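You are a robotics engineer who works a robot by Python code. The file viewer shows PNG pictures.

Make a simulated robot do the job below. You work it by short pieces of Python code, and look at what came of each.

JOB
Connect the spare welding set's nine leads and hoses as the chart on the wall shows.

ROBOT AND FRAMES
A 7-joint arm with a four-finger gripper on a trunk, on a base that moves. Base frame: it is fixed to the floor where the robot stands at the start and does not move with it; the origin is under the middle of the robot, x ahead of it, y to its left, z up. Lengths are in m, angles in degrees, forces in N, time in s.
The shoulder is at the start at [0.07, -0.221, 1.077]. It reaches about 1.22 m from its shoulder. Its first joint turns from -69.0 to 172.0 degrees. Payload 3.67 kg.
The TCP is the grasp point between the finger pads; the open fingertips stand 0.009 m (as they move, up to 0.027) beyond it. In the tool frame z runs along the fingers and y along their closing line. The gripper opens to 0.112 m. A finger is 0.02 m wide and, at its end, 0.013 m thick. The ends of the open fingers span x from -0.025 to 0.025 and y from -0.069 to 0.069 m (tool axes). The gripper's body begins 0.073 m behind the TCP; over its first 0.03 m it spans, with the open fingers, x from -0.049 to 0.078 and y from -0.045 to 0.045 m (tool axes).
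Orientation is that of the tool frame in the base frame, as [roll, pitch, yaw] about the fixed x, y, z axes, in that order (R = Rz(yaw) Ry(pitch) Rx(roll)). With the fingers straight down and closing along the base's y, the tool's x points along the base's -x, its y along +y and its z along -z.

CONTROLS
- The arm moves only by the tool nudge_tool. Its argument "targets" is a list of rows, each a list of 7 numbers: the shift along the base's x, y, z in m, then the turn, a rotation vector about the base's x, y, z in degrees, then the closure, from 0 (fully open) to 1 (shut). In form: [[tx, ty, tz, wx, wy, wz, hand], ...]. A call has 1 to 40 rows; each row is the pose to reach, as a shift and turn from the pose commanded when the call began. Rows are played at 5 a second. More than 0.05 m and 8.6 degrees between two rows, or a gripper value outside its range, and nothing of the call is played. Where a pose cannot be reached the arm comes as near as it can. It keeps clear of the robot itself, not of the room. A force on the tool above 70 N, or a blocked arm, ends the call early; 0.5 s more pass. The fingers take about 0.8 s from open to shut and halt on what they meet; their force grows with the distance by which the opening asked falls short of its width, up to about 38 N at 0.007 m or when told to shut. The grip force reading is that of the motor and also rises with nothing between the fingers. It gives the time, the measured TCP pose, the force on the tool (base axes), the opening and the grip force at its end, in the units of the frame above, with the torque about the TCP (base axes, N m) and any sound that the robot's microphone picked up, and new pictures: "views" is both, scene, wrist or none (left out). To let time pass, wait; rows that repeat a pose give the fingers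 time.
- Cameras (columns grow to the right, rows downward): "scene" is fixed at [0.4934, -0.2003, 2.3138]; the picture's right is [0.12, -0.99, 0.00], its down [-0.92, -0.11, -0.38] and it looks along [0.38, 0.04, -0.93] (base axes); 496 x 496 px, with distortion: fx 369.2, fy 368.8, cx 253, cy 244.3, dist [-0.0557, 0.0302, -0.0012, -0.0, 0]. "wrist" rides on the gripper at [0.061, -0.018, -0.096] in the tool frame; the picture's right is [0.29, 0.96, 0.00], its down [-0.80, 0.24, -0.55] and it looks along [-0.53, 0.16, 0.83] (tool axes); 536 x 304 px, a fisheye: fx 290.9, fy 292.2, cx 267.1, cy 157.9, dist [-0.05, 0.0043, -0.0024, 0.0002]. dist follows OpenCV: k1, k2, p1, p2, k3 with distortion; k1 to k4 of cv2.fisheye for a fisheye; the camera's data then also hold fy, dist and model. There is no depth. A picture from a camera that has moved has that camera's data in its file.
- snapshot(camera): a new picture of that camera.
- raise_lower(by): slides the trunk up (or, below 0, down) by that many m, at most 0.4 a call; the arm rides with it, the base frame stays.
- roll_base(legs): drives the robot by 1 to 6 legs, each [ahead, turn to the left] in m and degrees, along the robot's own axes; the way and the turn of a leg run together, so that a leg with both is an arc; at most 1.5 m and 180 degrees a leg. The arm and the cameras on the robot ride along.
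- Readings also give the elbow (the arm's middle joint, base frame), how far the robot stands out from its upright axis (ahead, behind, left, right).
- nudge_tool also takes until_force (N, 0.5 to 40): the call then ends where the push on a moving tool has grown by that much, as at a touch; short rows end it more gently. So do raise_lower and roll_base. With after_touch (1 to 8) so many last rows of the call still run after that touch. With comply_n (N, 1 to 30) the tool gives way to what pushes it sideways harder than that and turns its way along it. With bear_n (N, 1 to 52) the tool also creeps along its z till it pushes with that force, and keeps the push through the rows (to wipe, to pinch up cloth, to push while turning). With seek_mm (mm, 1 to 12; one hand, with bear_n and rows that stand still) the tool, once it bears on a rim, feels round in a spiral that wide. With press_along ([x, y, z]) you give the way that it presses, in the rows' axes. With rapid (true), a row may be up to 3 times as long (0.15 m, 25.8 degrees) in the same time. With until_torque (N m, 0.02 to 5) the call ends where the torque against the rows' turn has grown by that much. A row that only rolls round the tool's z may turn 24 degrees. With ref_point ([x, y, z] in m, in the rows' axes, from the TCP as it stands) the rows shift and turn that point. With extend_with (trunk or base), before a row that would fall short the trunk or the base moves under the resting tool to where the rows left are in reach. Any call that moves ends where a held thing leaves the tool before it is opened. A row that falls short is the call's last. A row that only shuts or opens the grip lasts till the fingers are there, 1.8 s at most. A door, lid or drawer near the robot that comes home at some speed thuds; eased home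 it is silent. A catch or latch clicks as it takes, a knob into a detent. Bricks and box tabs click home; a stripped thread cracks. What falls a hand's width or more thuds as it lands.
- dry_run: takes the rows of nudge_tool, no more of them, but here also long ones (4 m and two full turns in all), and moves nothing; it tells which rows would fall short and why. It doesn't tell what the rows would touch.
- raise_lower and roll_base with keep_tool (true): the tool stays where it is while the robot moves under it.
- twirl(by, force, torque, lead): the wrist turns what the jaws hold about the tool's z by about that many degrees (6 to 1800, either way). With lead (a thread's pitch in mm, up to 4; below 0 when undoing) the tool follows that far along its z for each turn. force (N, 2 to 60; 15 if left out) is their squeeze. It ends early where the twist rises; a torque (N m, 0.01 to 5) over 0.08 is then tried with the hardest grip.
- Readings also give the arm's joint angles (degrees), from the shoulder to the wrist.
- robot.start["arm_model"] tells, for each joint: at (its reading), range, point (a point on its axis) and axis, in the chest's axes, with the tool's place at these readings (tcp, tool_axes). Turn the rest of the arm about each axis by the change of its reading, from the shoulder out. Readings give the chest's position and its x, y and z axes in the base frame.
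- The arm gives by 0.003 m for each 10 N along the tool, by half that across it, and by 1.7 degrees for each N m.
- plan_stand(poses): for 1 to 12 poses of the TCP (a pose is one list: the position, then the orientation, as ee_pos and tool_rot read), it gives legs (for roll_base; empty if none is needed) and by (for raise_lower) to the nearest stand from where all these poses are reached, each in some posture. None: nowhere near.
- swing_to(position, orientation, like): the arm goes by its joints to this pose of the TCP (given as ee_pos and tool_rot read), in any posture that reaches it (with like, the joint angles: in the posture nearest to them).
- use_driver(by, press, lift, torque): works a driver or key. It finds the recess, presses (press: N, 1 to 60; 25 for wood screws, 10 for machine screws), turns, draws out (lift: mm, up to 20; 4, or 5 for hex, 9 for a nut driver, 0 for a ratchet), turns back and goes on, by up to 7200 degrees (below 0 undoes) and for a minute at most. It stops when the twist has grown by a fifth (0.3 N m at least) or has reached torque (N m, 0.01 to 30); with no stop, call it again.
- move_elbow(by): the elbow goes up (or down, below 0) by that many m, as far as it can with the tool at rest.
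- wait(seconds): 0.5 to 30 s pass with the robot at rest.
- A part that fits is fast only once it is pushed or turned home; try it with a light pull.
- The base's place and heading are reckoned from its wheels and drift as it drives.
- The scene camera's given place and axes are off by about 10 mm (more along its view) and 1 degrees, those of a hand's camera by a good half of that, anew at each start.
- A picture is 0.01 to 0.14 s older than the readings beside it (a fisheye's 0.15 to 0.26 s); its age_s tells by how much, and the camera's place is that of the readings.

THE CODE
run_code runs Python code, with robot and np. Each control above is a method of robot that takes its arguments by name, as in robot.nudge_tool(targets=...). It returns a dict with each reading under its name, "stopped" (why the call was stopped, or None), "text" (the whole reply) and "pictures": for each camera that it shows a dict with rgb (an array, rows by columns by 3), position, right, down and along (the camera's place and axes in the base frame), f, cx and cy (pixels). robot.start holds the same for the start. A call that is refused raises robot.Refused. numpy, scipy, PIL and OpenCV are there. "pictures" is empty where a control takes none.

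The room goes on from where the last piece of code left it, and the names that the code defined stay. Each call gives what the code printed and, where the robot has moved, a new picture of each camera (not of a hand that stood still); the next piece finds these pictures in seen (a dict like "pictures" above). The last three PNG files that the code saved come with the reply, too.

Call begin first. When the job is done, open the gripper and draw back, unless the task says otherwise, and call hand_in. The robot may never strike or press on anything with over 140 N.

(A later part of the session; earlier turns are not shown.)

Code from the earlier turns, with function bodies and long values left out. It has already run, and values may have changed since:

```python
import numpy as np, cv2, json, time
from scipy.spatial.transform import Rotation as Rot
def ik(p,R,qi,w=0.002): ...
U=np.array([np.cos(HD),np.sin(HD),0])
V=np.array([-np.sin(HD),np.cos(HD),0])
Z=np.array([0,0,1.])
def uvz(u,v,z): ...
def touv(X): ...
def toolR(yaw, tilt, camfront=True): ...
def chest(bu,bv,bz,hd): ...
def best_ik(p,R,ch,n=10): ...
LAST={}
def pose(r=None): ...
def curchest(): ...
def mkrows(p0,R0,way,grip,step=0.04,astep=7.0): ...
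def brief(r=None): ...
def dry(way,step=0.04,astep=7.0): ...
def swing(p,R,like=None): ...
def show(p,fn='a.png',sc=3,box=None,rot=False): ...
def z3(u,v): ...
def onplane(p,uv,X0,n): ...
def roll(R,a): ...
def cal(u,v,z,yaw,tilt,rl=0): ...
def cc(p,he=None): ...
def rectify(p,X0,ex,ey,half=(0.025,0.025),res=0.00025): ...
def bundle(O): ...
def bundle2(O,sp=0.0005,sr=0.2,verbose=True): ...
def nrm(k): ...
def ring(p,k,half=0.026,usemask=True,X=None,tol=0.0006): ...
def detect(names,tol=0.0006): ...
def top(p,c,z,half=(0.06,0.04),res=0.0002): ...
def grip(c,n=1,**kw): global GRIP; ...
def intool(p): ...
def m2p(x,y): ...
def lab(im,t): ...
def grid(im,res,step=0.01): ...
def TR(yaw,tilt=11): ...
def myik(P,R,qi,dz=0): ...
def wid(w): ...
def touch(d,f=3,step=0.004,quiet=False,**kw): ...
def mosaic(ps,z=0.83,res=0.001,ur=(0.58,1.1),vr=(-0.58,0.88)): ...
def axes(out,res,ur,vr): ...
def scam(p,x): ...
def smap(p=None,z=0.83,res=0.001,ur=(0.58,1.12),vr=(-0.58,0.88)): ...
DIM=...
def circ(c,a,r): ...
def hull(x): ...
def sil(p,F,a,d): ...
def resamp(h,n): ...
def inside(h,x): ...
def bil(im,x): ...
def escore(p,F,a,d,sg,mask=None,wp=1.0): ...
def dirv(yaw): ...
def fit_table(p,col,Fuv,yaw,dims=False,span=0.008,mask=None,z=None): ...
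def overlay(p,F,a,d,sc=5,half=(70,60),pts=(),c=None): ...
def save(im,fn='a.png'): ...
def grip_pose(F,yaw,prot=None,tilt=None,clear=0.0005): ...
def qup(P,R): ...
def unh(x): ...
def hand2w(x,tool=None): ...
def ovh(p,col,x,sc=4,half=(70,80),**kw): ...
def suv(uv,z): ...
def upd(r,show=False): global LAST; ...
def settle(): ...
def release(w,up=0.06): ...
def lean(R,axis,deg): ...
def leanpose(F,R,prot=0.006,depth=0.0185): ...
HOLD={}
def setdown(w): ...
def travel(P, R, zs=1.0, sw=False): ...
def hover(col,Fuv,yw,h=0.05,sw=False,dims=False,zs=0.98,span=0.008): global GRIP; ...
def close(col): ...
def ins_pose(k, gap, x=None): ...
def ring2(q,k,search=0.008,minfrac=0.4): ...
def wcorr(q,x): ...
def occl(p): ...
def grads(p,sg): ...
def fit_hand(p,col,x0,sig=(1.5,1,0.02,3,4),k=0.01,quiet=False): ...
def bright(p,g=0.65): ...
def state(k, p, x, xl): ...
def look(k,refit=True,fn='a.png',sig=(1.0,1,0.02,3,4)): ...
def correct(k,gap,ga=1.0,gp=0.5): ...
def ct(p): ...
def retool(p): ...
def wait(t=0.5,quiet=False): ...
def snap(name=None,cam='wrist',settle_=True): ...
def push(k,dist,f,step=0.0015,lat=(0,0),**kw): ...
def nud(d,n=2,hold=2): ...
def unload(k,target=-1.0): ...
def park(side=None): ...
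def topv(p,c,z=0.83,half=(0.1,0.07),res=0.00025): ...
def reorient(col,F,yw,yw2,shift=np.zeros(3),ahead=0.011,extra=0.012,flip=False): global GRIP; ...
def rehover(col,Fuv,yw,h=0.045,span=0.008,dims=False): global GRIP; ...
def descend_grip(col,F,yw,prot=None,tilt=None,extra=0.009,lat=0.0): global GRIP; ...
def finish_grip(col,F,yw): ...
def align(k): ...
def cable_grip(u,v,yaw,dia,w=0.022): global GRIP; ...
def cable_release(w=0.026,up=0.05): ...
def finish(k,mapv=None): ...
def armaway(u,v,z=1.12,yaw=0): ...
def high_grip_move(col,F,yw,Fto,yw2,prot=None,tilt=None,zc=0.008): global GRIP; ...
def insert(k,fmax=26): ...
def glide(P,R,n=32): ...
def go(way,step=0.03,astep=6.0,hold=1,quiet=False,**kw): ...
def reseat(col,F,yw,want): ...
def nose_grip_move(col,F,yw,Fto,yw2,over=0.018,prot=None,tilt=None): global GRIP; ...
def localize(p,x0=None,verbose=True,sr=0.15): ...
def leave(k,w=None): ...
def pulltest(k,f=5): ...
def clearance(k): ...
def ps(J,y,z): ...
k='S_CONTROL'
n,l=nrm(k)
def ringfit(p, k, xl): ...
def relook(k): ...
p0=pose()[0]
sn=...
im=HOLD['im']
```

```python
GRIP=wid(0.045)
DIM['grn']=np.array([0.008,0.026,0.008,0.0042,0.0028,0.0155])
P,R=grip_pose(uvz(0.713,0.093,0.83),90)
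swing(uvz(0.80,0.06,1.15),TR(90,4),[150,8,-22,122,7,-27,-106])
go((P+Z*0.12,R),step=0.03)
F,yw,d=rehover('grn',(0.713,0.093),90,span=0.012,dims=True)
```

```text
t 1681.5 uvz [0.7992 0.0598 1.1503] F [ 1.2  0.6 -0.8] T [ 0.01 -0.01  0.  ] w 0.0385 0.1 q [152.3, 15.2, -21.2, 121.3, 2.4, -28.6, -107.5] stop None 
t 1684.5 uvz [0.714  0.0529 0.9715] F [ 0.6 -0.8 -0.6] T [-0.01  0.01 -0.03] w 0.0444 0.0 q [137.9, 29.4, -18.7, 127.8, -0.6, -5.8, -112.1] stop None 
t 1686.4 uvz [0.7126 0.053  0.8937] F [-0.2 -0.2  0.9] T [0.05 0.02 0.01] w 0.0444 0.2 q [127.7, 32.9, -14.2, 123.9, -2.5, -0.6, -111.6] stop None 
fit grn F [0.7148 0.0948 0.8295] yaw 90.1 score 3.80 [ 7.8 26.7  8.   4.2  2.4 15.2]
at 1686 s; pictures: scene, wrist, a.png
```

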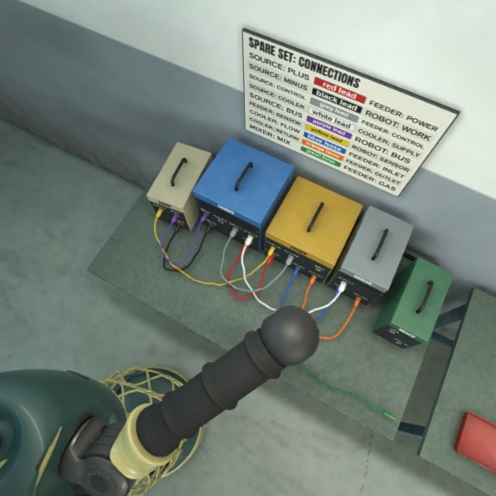

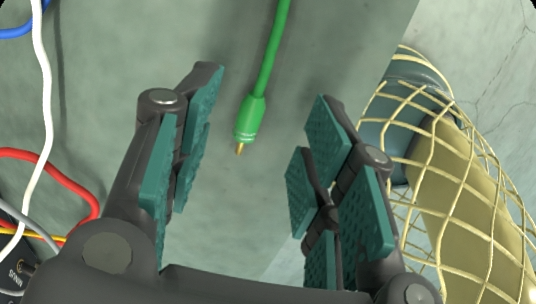

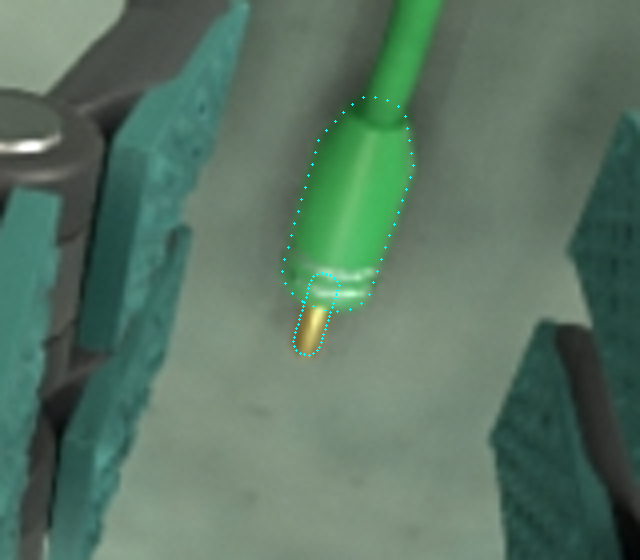

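```python
DIM['grn']=np.array([0.0078,0.026,0.008,0.0042,0.0024,0.0152])
F,yw,d=rehover('grn',touv(F)[:2],yw,span=0.004,h=0.035)
ok=descend_grip('grn',F,yw,prot=0.0125,extra=0.009)
if ok and 23.4<HOLD['x'][0]<28:
    k='F_GAS';P,R=ins_pose(k,0.025);print(touv(P))
    p0,R0=pose()
    way=[(p0+Z*0.04+(U+V)*0.004,R0),(uvz(0.78,0.055,0.96),TR(70,8)),(uvz(0.87,0.02,1.02),TR(35,8)),(P-U*0.025+Z*0.02,R),(P,R)]
    dry(way)
    go(way,step=0.012,astep=4)
    align(k);clearance(k)
```

```text
t 1687.7 uvz [0.7146 0.0532 0.8841] F [ 0.2 -0.1 -0.6] T [-0.02  0.01 -0.02] w 0.0444 0.1 q [126.5, 33.1, -13.6, 123.1, -2.6, -0.3, -111.5] stop None 
fit grn F [0.7147 0.0944 0.8293] yaw 90.3 score 3.76 
down err [ 0.8 -0.6 -1.1] touched
fit grn F [0.7144 0.0948 0.8293] yaw 90.3 score 3.72 
w 0.0161 38.0 rose 1.1
hand [ 28.26   0.07 -20.76   0.     0.08] score 3.30
x0 [ 27.5   0.  -20.8   0.    0. ] hm -21.2 tilt 7.8
at 1696 s; pictures: scene, wrist, a.png
```

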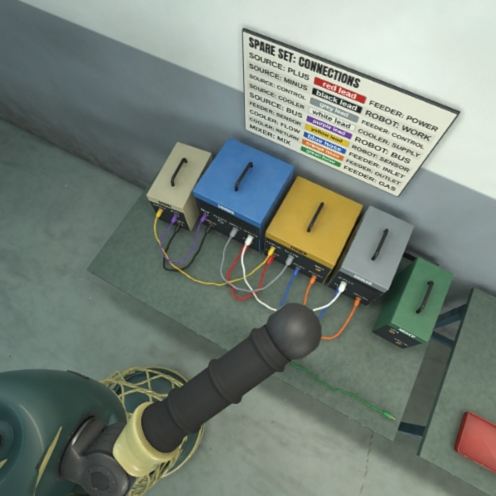

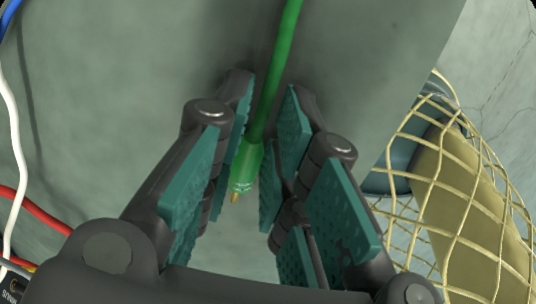

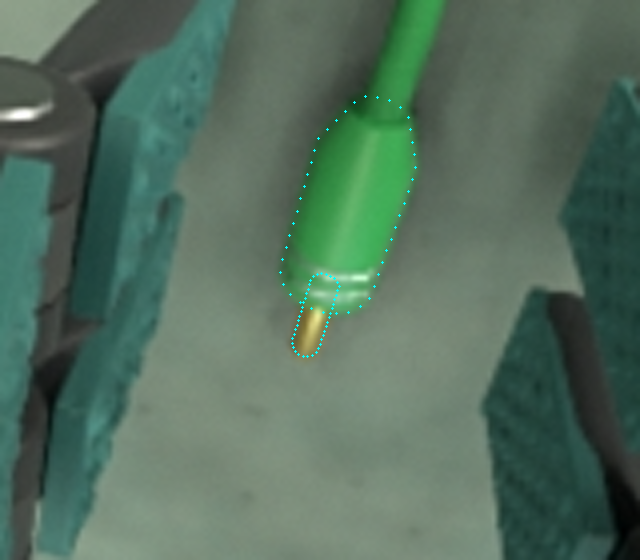

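```python
grip(wid(0.0156+0.003),1);grip(wid(0.0156+0.009),2)
F=reseat('grn',F,yw,0.040);finish_grip('grn',F,yw)
if 23.4<HOLD['x'][0]<28:
    k='F_GAS';P,R=ins_pose(k,0.025);print(touv(P))
    p0,R0=pose()
    way=[(p0+Z*0.04+(U+V)*0.004,R0),(uvz(0.78,0.055,0.96),TR(70,8)),(uvz(0.87,0.02,1.02),TR(35,8)),(P-U*0.025+Z*0.02,R),(P,R)]
    dry(way)
    go(way,step=0.012,astep=4)
    align(k);clearance(k)
```

```text
fit grn F [0.7143 0.0963 0.8293] yaw 90.9 score 3.68 
ahead err 4.6
fit grn F [0.7146 0.0969 0.8293] yaw 90.8 score 3.69 
ahead err -0.8
fit grn F [0.7146 0.0969 0.8293] yaw 90.8 score 3.70 
w 0.0159 37.7 rose 0.0
hand [ 24.01   0.09 -20.72   0.    -0.37] score 3.33
x0 [ 23.9   0.  -20.7   0.    0. ] hm -21.0 tilt 7.7
[ 0.9791 -0.0255  0.9824]
every row is in reach
t 1712.7 uvz [ 0.9808 -0.0258  0.9812] F [-0.  -0.4 -0.8] T [0.01 0.   0.01] w 0.0159 37.4 q [122.4, 13.8, -25.2, 94.2, 39.3, -26.0, -49.7] stop None 
hand [ 24.    -0.03 -20.72   1.28   0.52] score 3.69
loc [-1.2  1.8 -1.2] ['F_GAS'] | tip(in,left,up) mm [-25.6   1.2  -1.5] yaw,pitch [0.9 1.3]
hand [ 23.9   -0.01 -20.72   0.27   0.76] score 3.70
loc [-1.3  2.  -1.4] ['F_GAS'] | tip(in,left,up) mm [-6.9  0.3 -0.2] yaw,pitch [ 0.1 -0.2]
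t 1715.0 uvz [ 0.9981 -0.0257  0.9852] F [-0.2 -1.2 -0.3] T [-0.01 -0.    0.  ] w 0.0159 38.1 q [120.4, 12.1, -26.6, 90.9, 40.6, -29.1, -47.8] stop None 
tilt 7.1 clear mm [np.float64(-0.4), np.float64(-1.4)] z 1.064
at 1715 s; pictures: scene, wrist, a.png
```

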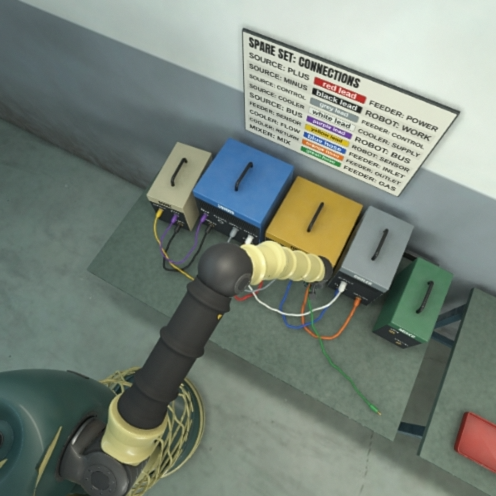

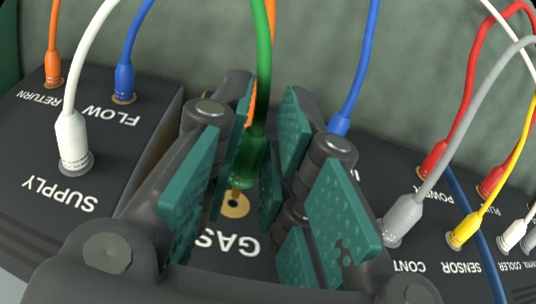

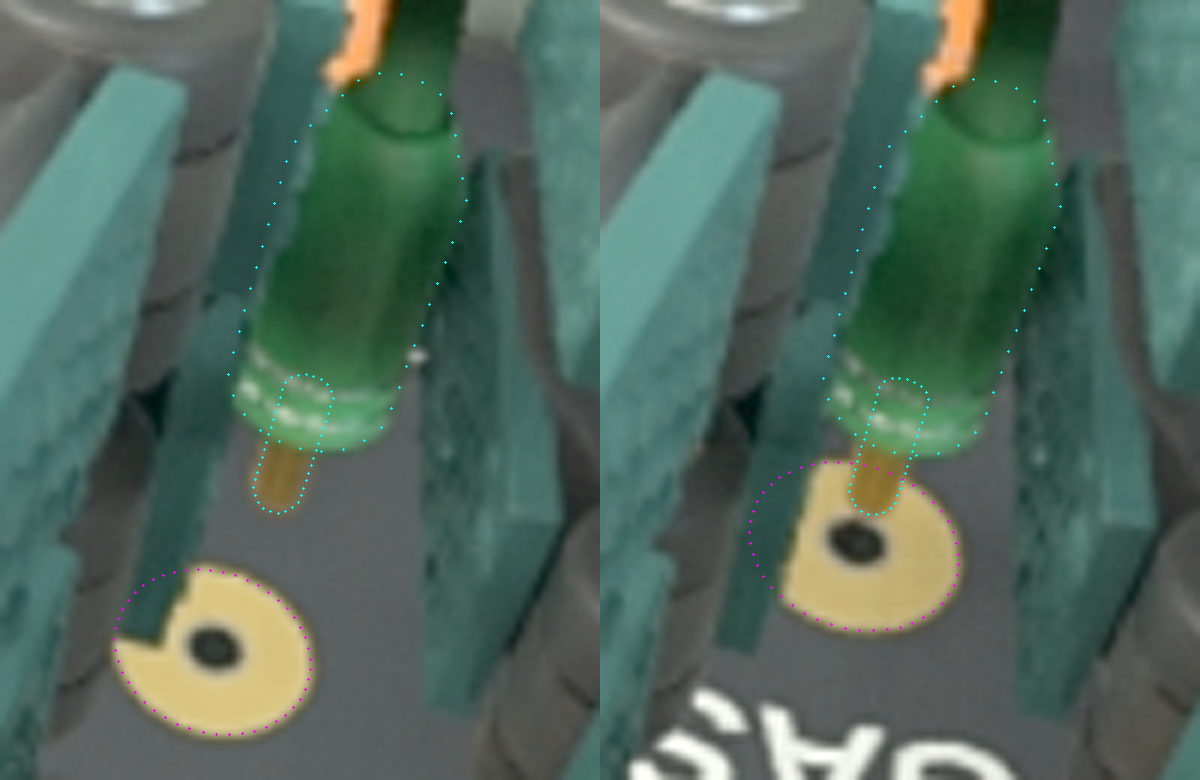

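```python
def leanback(k,want=0.0013):
    c=clearance(k)
    if c<want-0.0005:
        n,l=nrm(k);p0,R0=pose();Fh,a=hand2w(HOLD['x']);tip=Fh+a*DIM[HOLD['col']][5]
        da=min(3.0,(want-c)/0.0016);dR=Rot.from_rotvec(np.radians(-da*l)).as_matrix()
        go((tip+dR@(p0-tip),dR@R0),hold=2,quiet=True);t,an=look(k);clearance(k)
        for i in range(2):
            if np.hypot(t[1],t[2])>0.6:
                correct(k,0.006,ga=0.5,gp=0.0);t,an=look(k);clearance(k)
leanback('F_GAS')
```

```text
tilt 7.1 clear mm [np.float64(-0.4), np.float64(-1.4)] z 1.064
hand [ 23.9   -0.01 -20.72   0.44   0.78] score 3.71
loc [-1.6  1.4 -1.8] ['F_GAS'] | tip(in,left,up) mm [-8.1  0.3  0.6] yaw,pitch [0.2 1.4]
tilt 8.6 clear mm [np.float64(2.1), np.float64(1.3)] z 1.062
hand [ 23.97   0.01 -20.72   1.38   0.38] score 3.74
loc [-1.3  2.  -1.3] ['F_GAS'] | tip(in,left,up) mm [-4.6  0.1 -1.3] yaw,pitch [-0.1  2.4]
tilt 8.6 clear mm [np.float64(2.2), np.float64(1.3)] z 1.06
hand [ 24.    -0.02 -20.72   1.39   0.46] score 3.70
loc [-2.   2.1 -2.2] ['F_GAS'] | tip(in,left,up) mm [-5.9 -0.1  0.4] yaw,pitch [-0.2  2.4]
tilt 8.6 clear mm [np.float64(2.2), np.float64(1.4)] z 1.062
at 1720 s; pictures: scene, wrist, a.png
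```

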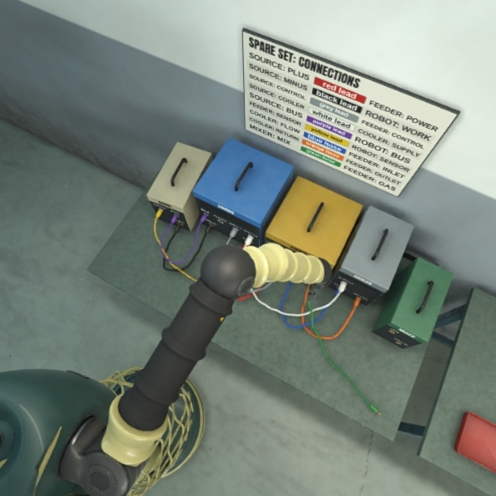

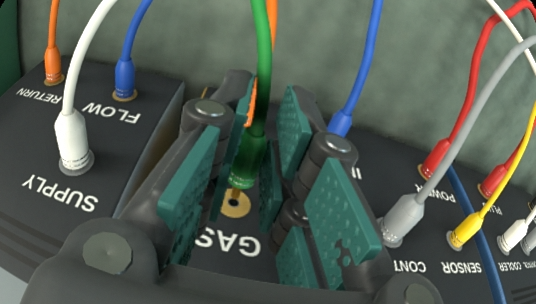

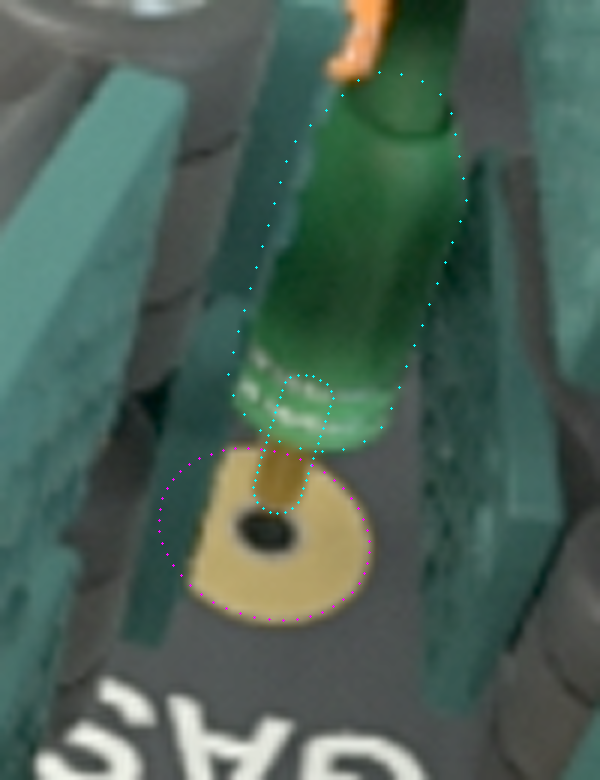

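```python
ok=finish('F_GAS');print(ok)
if ok: armaway(0.8,0.3,1.15)
```

```text
depth 7.9 [ 2.5  0.4 -1.3] None
depth 15.2 of 15.2 F [-11.3   2.   -1.4] T [0.07 0.28 0.14] heard snap 
no rings
loc [-2.   2.1 -2.2] [] | tip(in,left,up) mm [15.   0.3 -0.7] yaw,pitch [0.2 1.6]
pull 10.9 N, moved 0.9 mm
t 1743.5 uvz [ 0.9317 -0.0256  1.0839] F [0.2 0.3 0. ] T [-0.01  0.05  0.01] w 0.0326 0.1 q [134.1, 10.5, -29.8, 104.5, 39.1, -27.4, -51.2] stop None 
True
at 1747 s; pictures: scene, wrist, a.png, b.png
```

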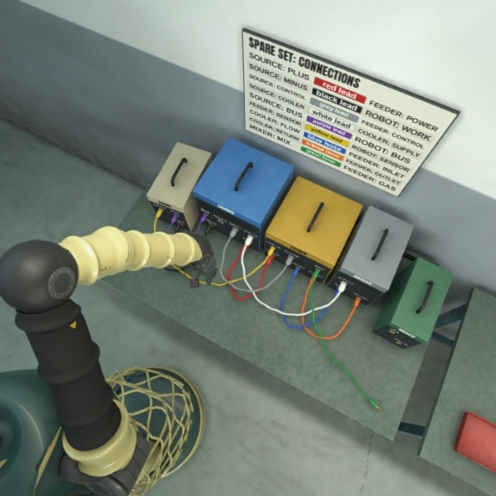

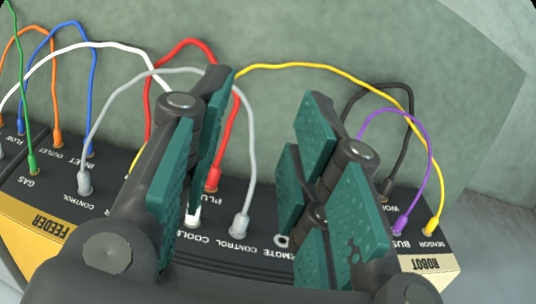

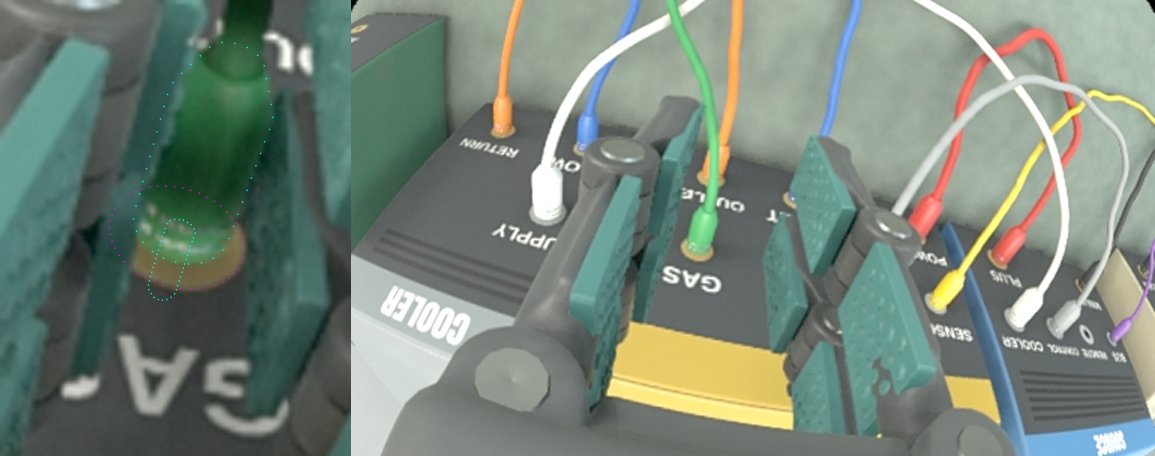

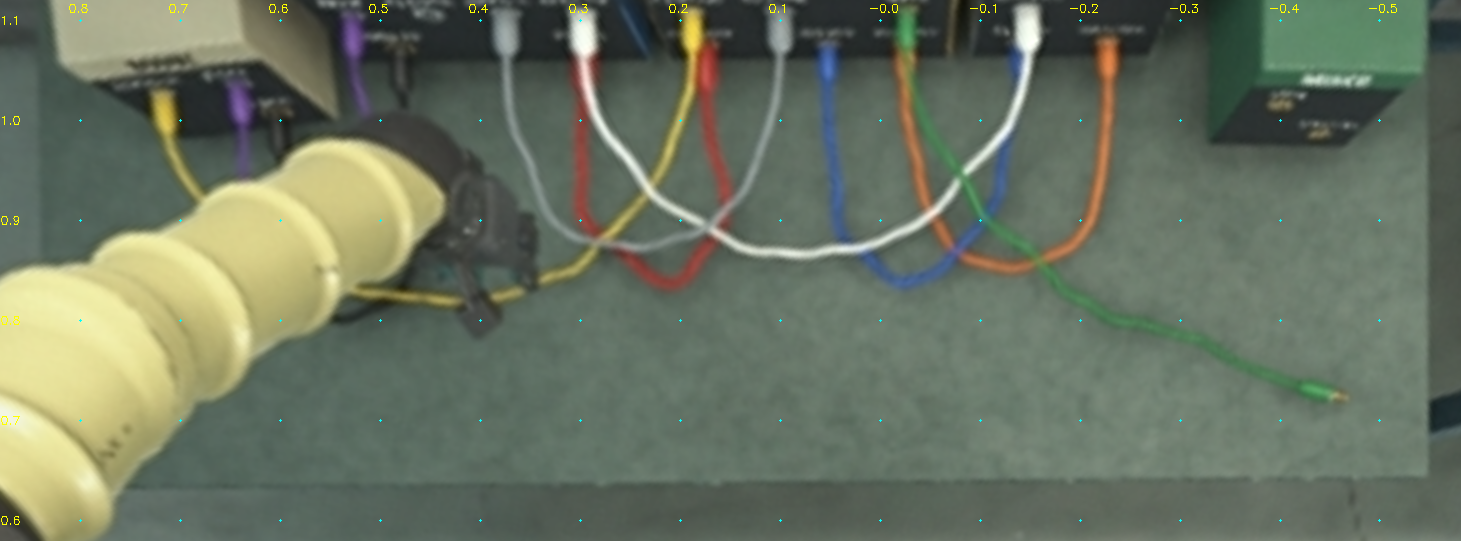

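```python
GRIP=wid(0.045)
P,R=grip_pose(uvz(0.725,-0.45,0.83),-106)
swing(uvz(0.77,-0.40,1.15),TR(-100,4),[134,22,-58,100,38,-37,25])
go((P+Z*0.12,R),step=0.03)
F,yw,d=rehover('grn',(0.725,-0.45),-106,span=0.012)
```

```text
t 1751.1 uvz [ 0.7696 -0.401   1.1496] F [-0.3 -0.   0.6] T [ 0.02 -0.01  0.  ] w 0.0326 0.1 q [136.6, 29.2, -57.7, 88.8, 28.2, -45.6, 31.3] stop None 
t 1757.9 uvz [ 0.7365 -0.4099  0.97  ] F [ 0.4 -0.4 -0.4] T [-0.01 -0.    0.  ] w 0.0448 0.0 q [124.9, 37.7, -48.2, 89.6, 32.4, -29.5, 33.8] stop None 
t 1764.1 uvz [ 0.7355 -0.4102  0.8966] F [-0.5  0.2 -0.3] T [ 0.02 -0.    0.03] w 0.0448 0.0 q [118.4, 41.5, -41.9, 86.8, 33.0, -25.3, 34.0] stop None 
fit grn F [ 0.7266 -0.4527  0.8293] yaw -104.2 score 3.69
at 1764 s; pictures: scene, wrist, a.png
```

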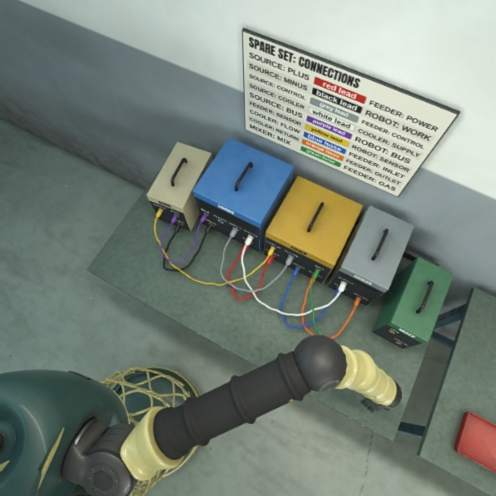

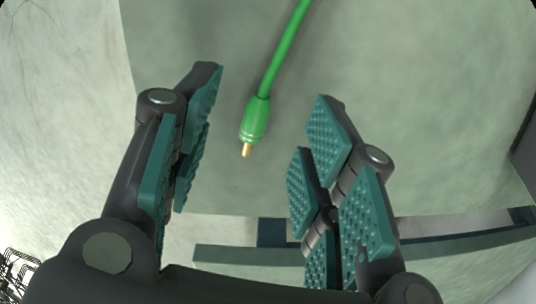

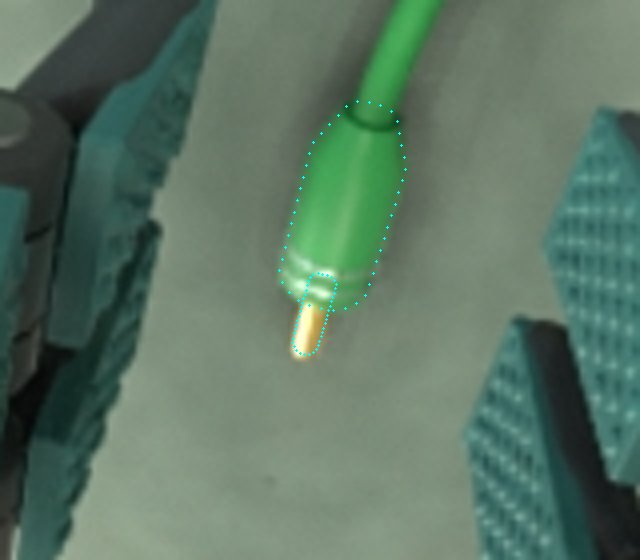

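```python
ok=descend_grip('grn',F,yw,prot=0.013,extra=0.009)
if ok and not 23.4<HOLD['x'][0]<28:
    grip(wid(0.0156+0.003),1);grip(wid(0.0156+0.009),2)
    F=reseat('grn',F,yw,0.0405);finish_grip('grn',F,yw)
if ok and 23.4<HOLD['x'][0]<28:
    k='M_MIX';P,R=ins_pose(k,0.025);print(touv(P))
    p0,R0=pose()
    way=[(p0+Z*0.04+(U+V)*0.006,R0),(uvz(0.77,-0.385,0.94),TR(-75,8)),(uvz(0.82,-0.368,0.98),TR(-30,8)),(P-U*0.025,R),(P,R)]
    dry(way)
    go(way,step=0.012,astep=4)
    align(k);clearance(k)
```

```text
down err [0.4 0.3 0.7] touched
fit grn F [ 0.7258 -0.4535  0.8293] yaw -104.4 score 3.52 
w 0.0158 37.5 rose -1.2
hand [ 25.32  -0.18 -20.8    0.01   0.17] score 3.32
x0 [ 25.3   0.  -20.8   0.    0. ] hm -21.9 tilt 7.9
[ 0.8913 -0.3644  0.9823]
every row is in reach
t 1784.0 uvz [ 0.8901 -0.3636  0.9822] F [ 0.2  0.5 -0.4] T [ 0.01 -0.01 -0.02] w 0.0158 37.7 q [136.3, 50.1, -27.2, 80.5, -10.3, -31.2, -34.9] stop None 
hand [ 25.28  -0.07 -20.8    3.28  -0.31] score 3.52
loc [-0.9  2.2 -0.8] ['M_MIX'] | tip(in,left,up) mm [-27.    0.3   1. ] yaw,pitch [-0.8  3.5]
hand [ 25.24  -0.14 -20.8    2.71  -0.24] score 3.59
loc [-1.7  1.2 -2. ] ['M_MIX'] | tip(in,left,up) mm [-7.1 -0.2 -0.7] yaw,pitch [0.3 1.2]
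hand [ 25.    -0.21 -20.8    4.54  -0.48] score 3.53
loc [-1.4  1.9 -1.5] ['M_MIX'] | tip(in,left,up) mm [-6.3  0.3  1.9] yaw,pitch [0.1 2.7]
hand [ 24.96  -0.24 -20.8    4.65  -0.55] score 3.52
loc [-1.2  1.1 -1.4] ['M_MIX'] | tip(in,left,up) mm [-4.3 -0.1 -0.1] yaw,pitch [-0.2  2.3]
t 1788.2 uvz [ 0.9152 -0.3654  0.9823] F [-0.2 -0.3  0.4] T [ 0.02 -0.02 -0.04] w 0.0158 38.0 q [131.6, 49.4, -23.8, 75.1, -10.3, -36.4, -34.5] stop None 
tilt 5.6 clear mm [np.float64(-2.9), np.float64(-2.2)] z 1.06
at 1788 s; pictures: scene, wrist, a.png
```

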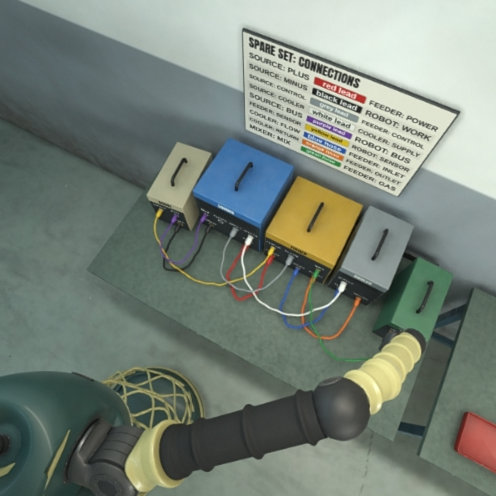

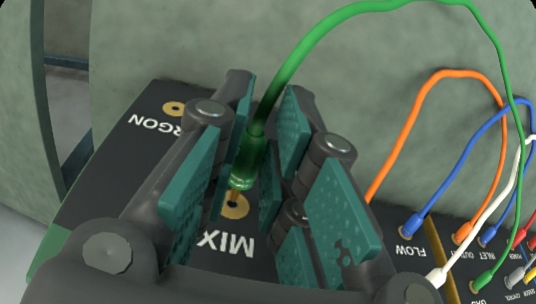

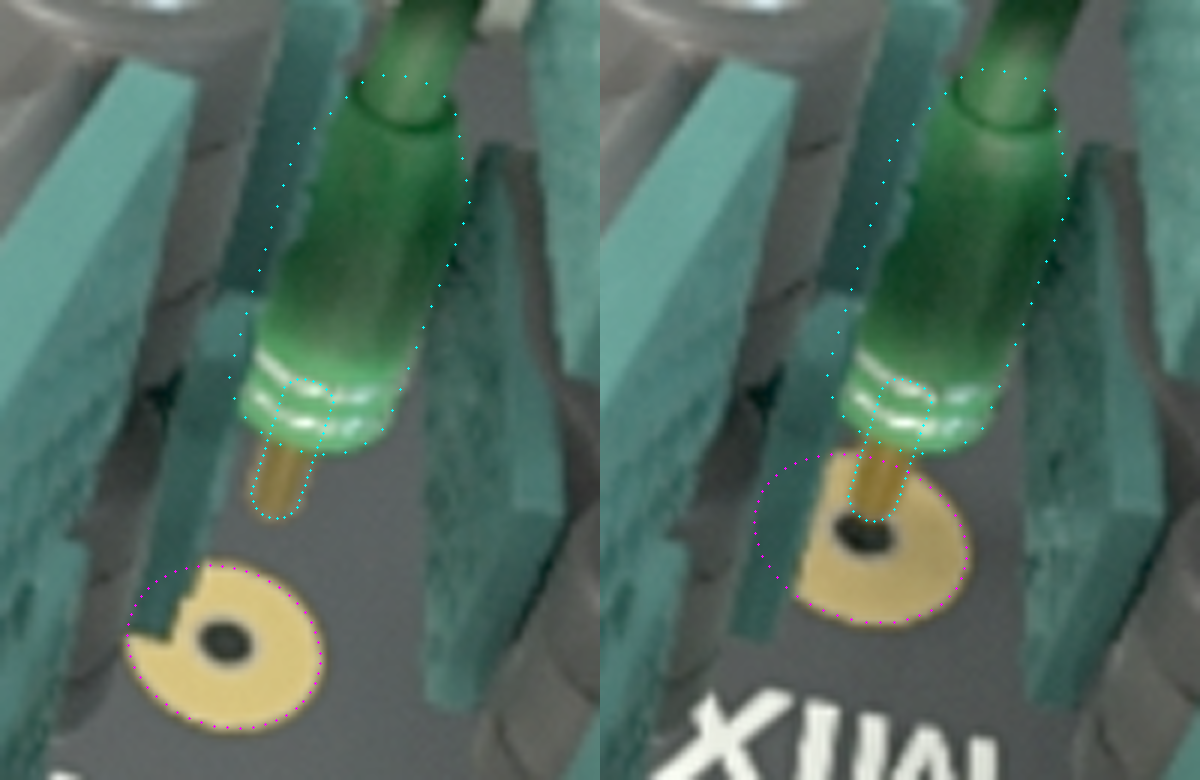

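```python
ok=finish('M_MIX');print(ok)
if ok: armaway(0.76,-0.5,1.15)
```

```text
depth 6.7 [3.2 0.1 0.1] None
depth 14.4 of 15.2 F [-12.1  -2.1   2.3] T [-0.02  0.1  -0.16] heard snap 
no rings
loc [-1.2  1.1 -1.4] [] | tip(in,left,up) mm [16.1 -0.6 -0.5] yaw,pitch [-0.6  1.9]
pull 6.4 N, moved -0.1 mm
t 1818.1 uvz [ 0.8456 -0.3686  1.0811] F [-0.9  0.4  0.1] T [-0.    0.01  0.03] w 0.0335 0.0 q [149.1, 45.9, -37.1, 85.9, -11.3, -37.6, -36.2] stop None 
True
at 1822 s; pictures: scene, wrist, a.png, b.png
```

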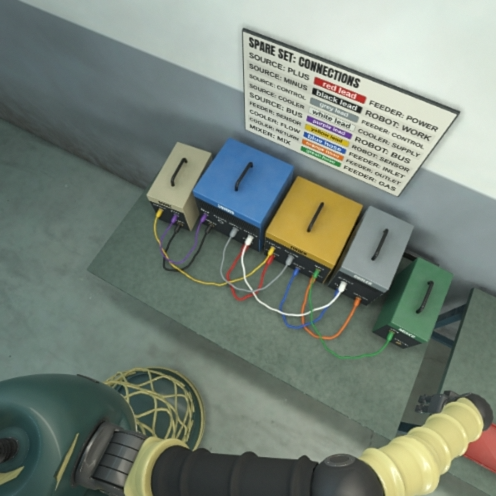

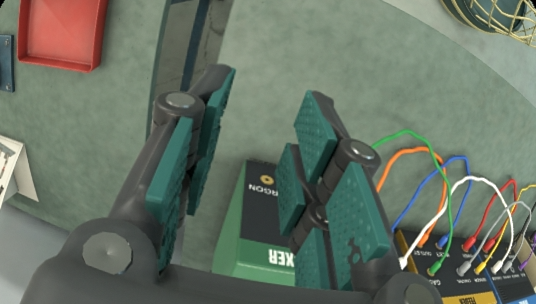

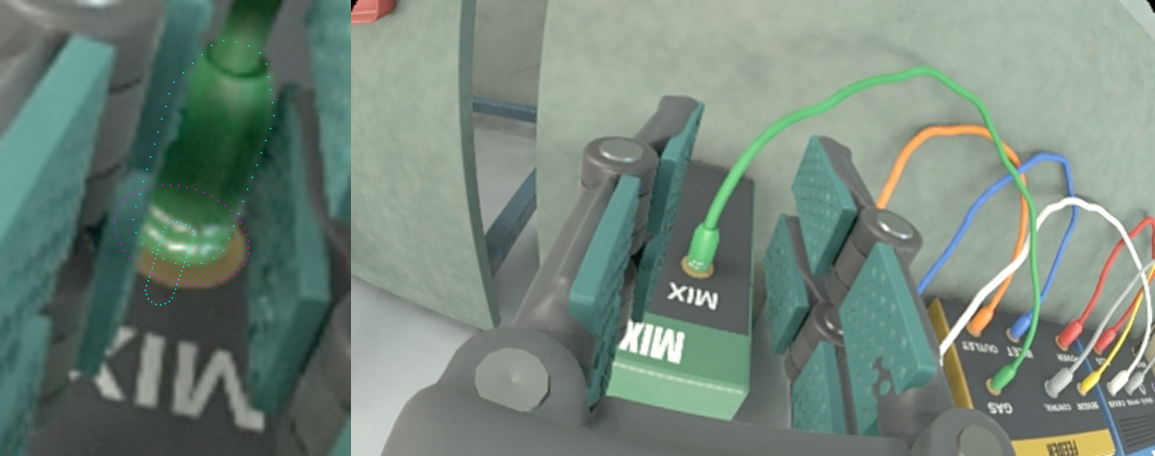

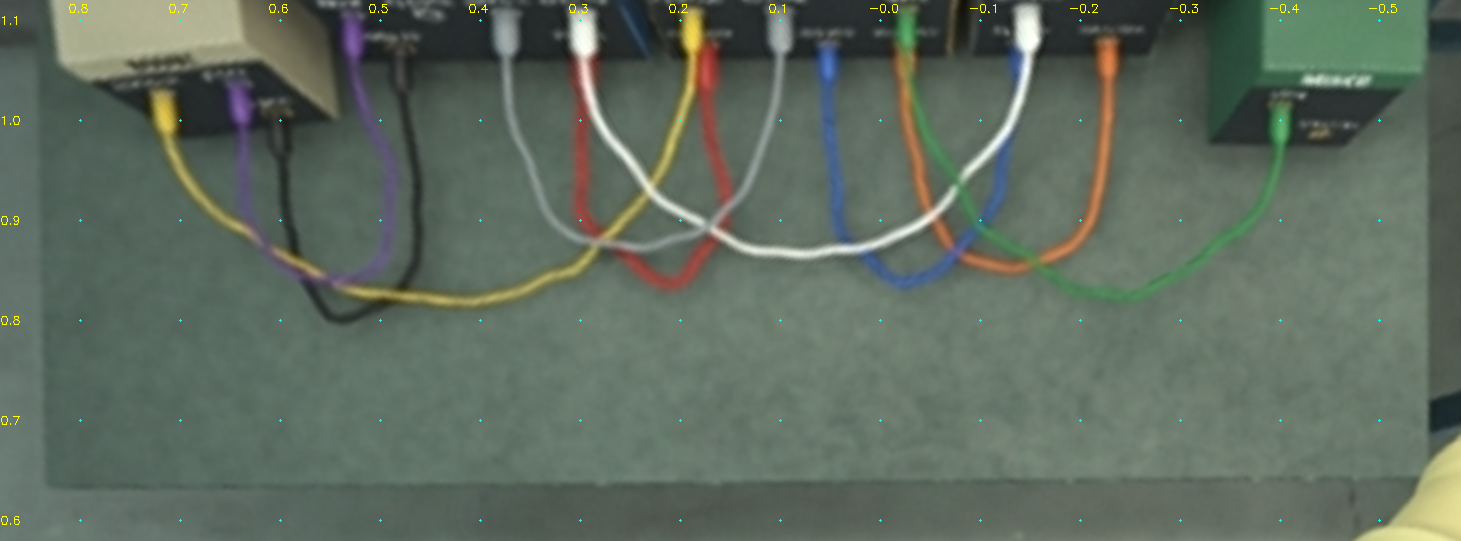

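```python
grip(0.0,3)
ims=[]
swing(uvz(0.82,-0.17,1.15),TR(0,8),[140,15,-35,110,30,-28,-50])
for u,v in [(0.92,-0.17),(0.92,0.02),(0.92,0.24),(0.91,0.44),(0.85,0.61)]:
    go((uvz(u,v,1.085),TR(0,14)),step=0.025,quiet=True,until_force=8)
    p=snap();im=bright(p)['rgb'][::-1,::-1];ims.append(cv2.resize(np.ascontiguousarray(im),None,fx=2,fy=2,interpolation=cv2.INTER_CUBIC))
brief()
save(np.vstack(ims[:2]),'a.png');save(np.vstack(ims[2:4]),'b.png');save(ims[4],'c.png')
```

```text
t 1828.3 uvz [ 0.8209 -0.1771  1.1447] F [ 0.1 -0.1 -1. ] T [0.03 0.   0.  ] w 0.1119 0.1 q [148.1, 21.5, -41.5, 109.4, 23.7, -28.6, -54.7] stop None 
t 1876.9 uvz [0.8494 0.6102 1.0864] F [-0.1  0.9  0.5] T [0.01 0.01 0.02] w 0.1119 0.1 q [132.1, -7.6, 30.3, 103.3, -56.6, -30.9, 84.8] stop None
at 1877 s; pictures: scene, wrist, a.png, b.png, c.png
```

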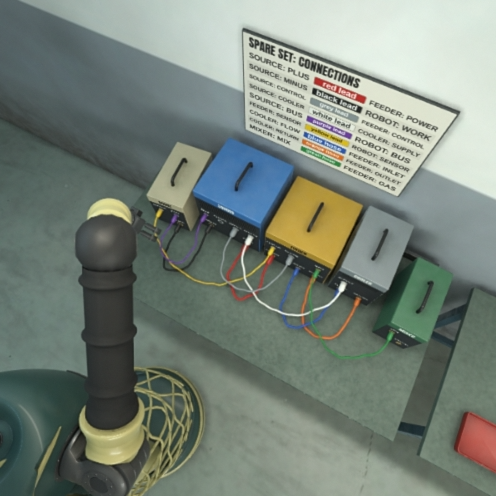

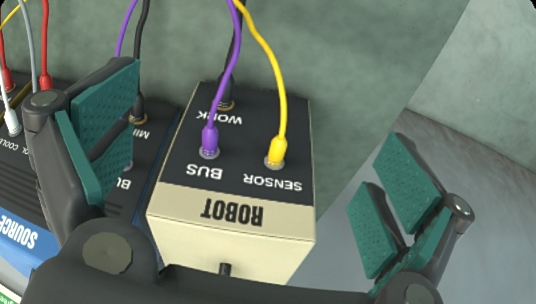

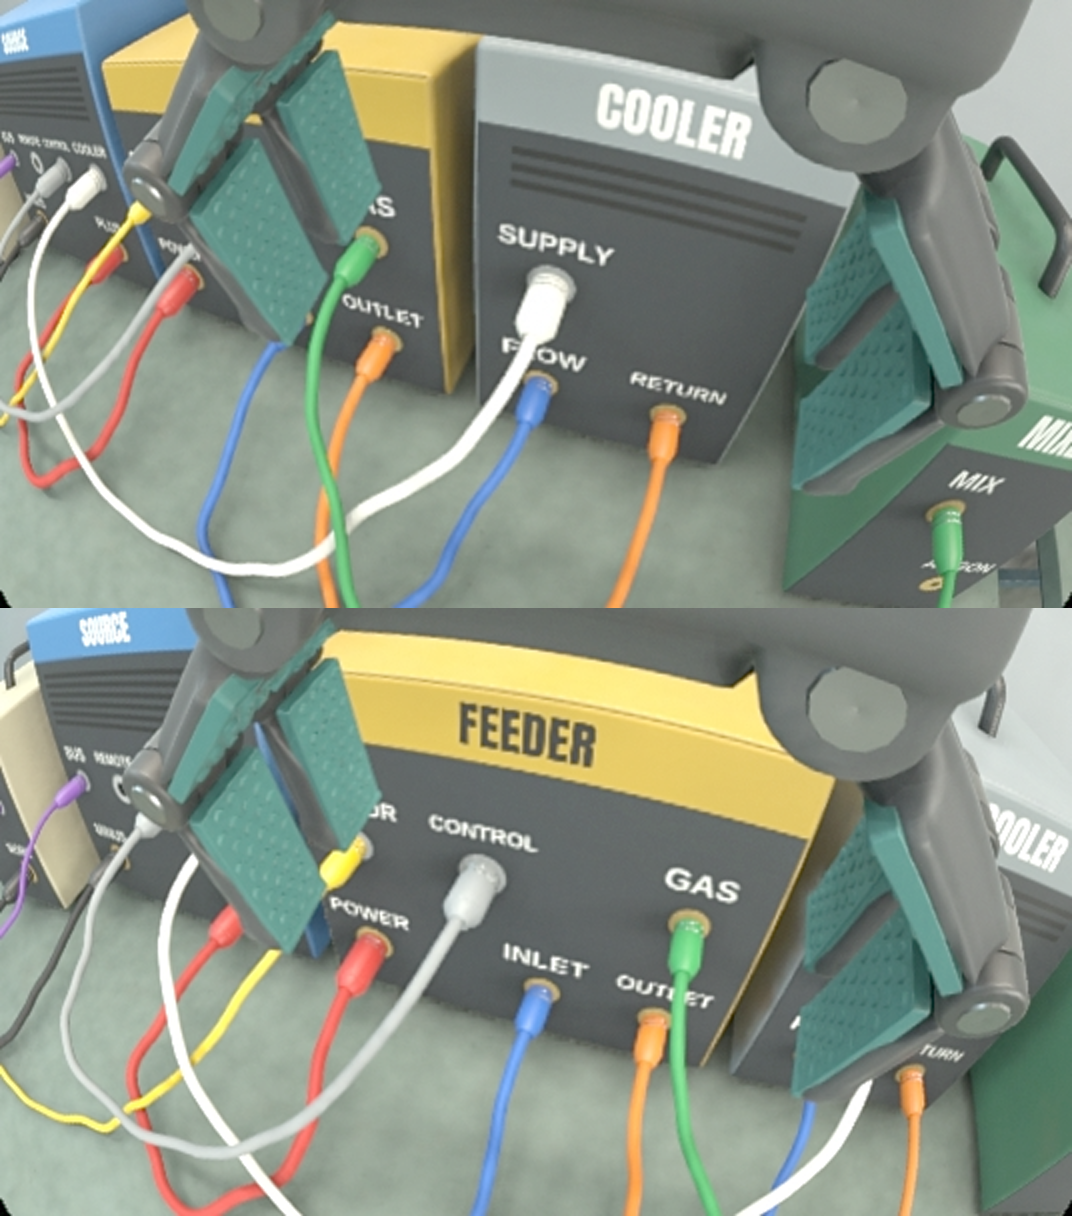

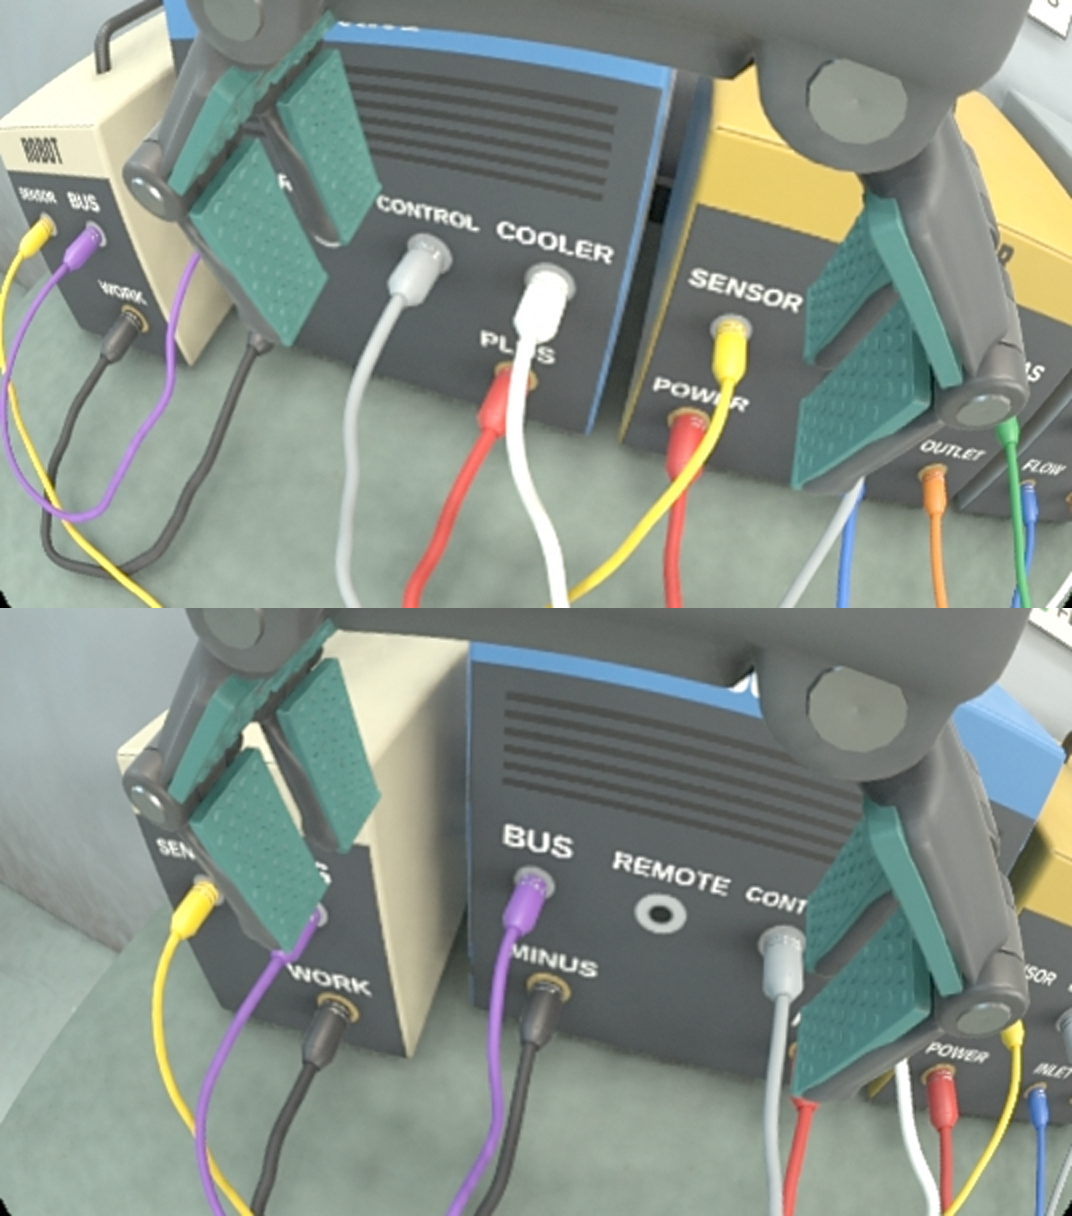

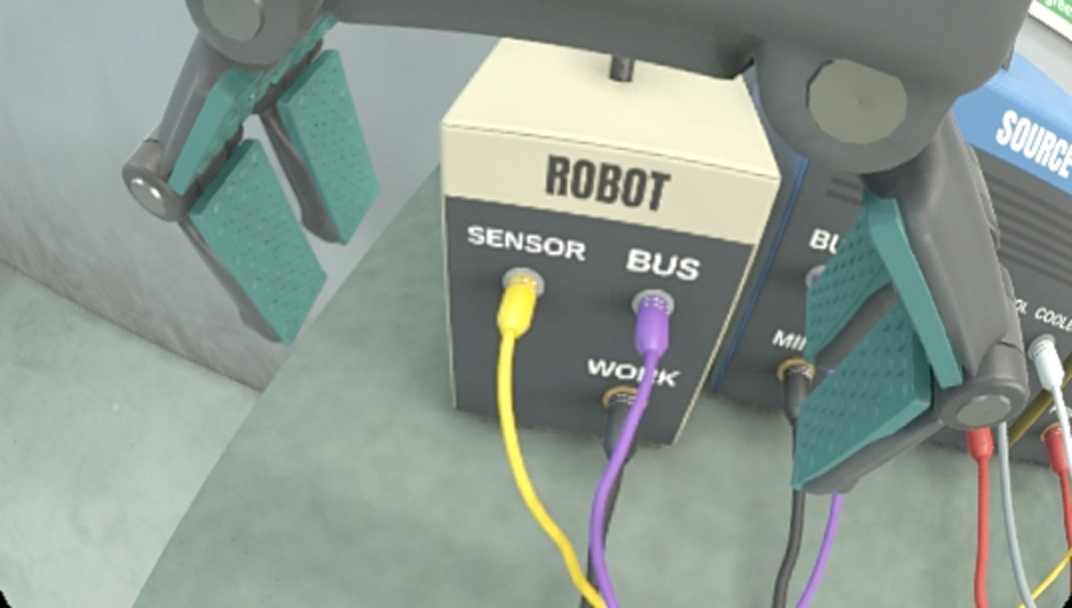

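```python
go((uvz(0.78,0.62,1.16),TR(0,8)),step=0.025,quiet=True)
go((uvz(0.62,0.72,1.22),TR(0,8)),step=0.03)
r=robot.wait(seconds=5);print(r.get('heard'))
s=robot.snapshot(camera='scene')['pictures']['scene']['rgb'];s0=robot.start['pictures']['scene']['rgb']
up=lambda a,f:cv2.resize(np.ascontiguousarray(a),None,fx=f,fy=f,interpolation=cv2.INTER_CUBIC)
save(np.hstack([up(s0[120:470,80:496],2),up(s[120:470,80:496],2)]),'a.png')
src=np.float32([[243,28],[460,111],[400,196],[246,132]]);dst=np.float32([[0,0],[1000,0],[1000,640],[0,640]])
save(cv2.warpPerspective(s,cv2.getPerspectiveTransform(src,dst),(1000,640),flags=cv2.INTER_CUBIC),'b.png')
for nm,(x0,y0,x1,y1) in dict(robot=(162,140,212,195),source=(205,140,295,205),feeder=(280,178,362,245),cooler=(350,208,415,272),mixer=(392,258,452,325)).items():
    a=cv2.cvtColor(s0[y0:y1,x0:x1],cv2.COLOR_RGB2GRAY).astype(np.float32);b=cv2.cvtColor(s[y0:y1,x0:x1],cv2.COLOR_RGB2GRAY).astype(np.float32)
    print(nm,np.round(cv2.phaseCorrelate(a,b)[0],2))
```

```text
t 1882.0 uvz [0.6213 0.7184 1.2198] F [-1.1  1.2  1. ] T [0.02 0.03 0.  ] w 0.1119 0.0 q [146.5, -10.8, 52.7, 111.1, -41.5, -43.4, 92.2] stop None 
None
robot [-0.05  0.01]
source [ 0. -0.]
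feeder [-0.05  0.02]
cooler [-0.05 -0.01]
mixer [ 0.02 -0.04]
at 1887 s; pictures: scene, wrist, a.png, b.png
```

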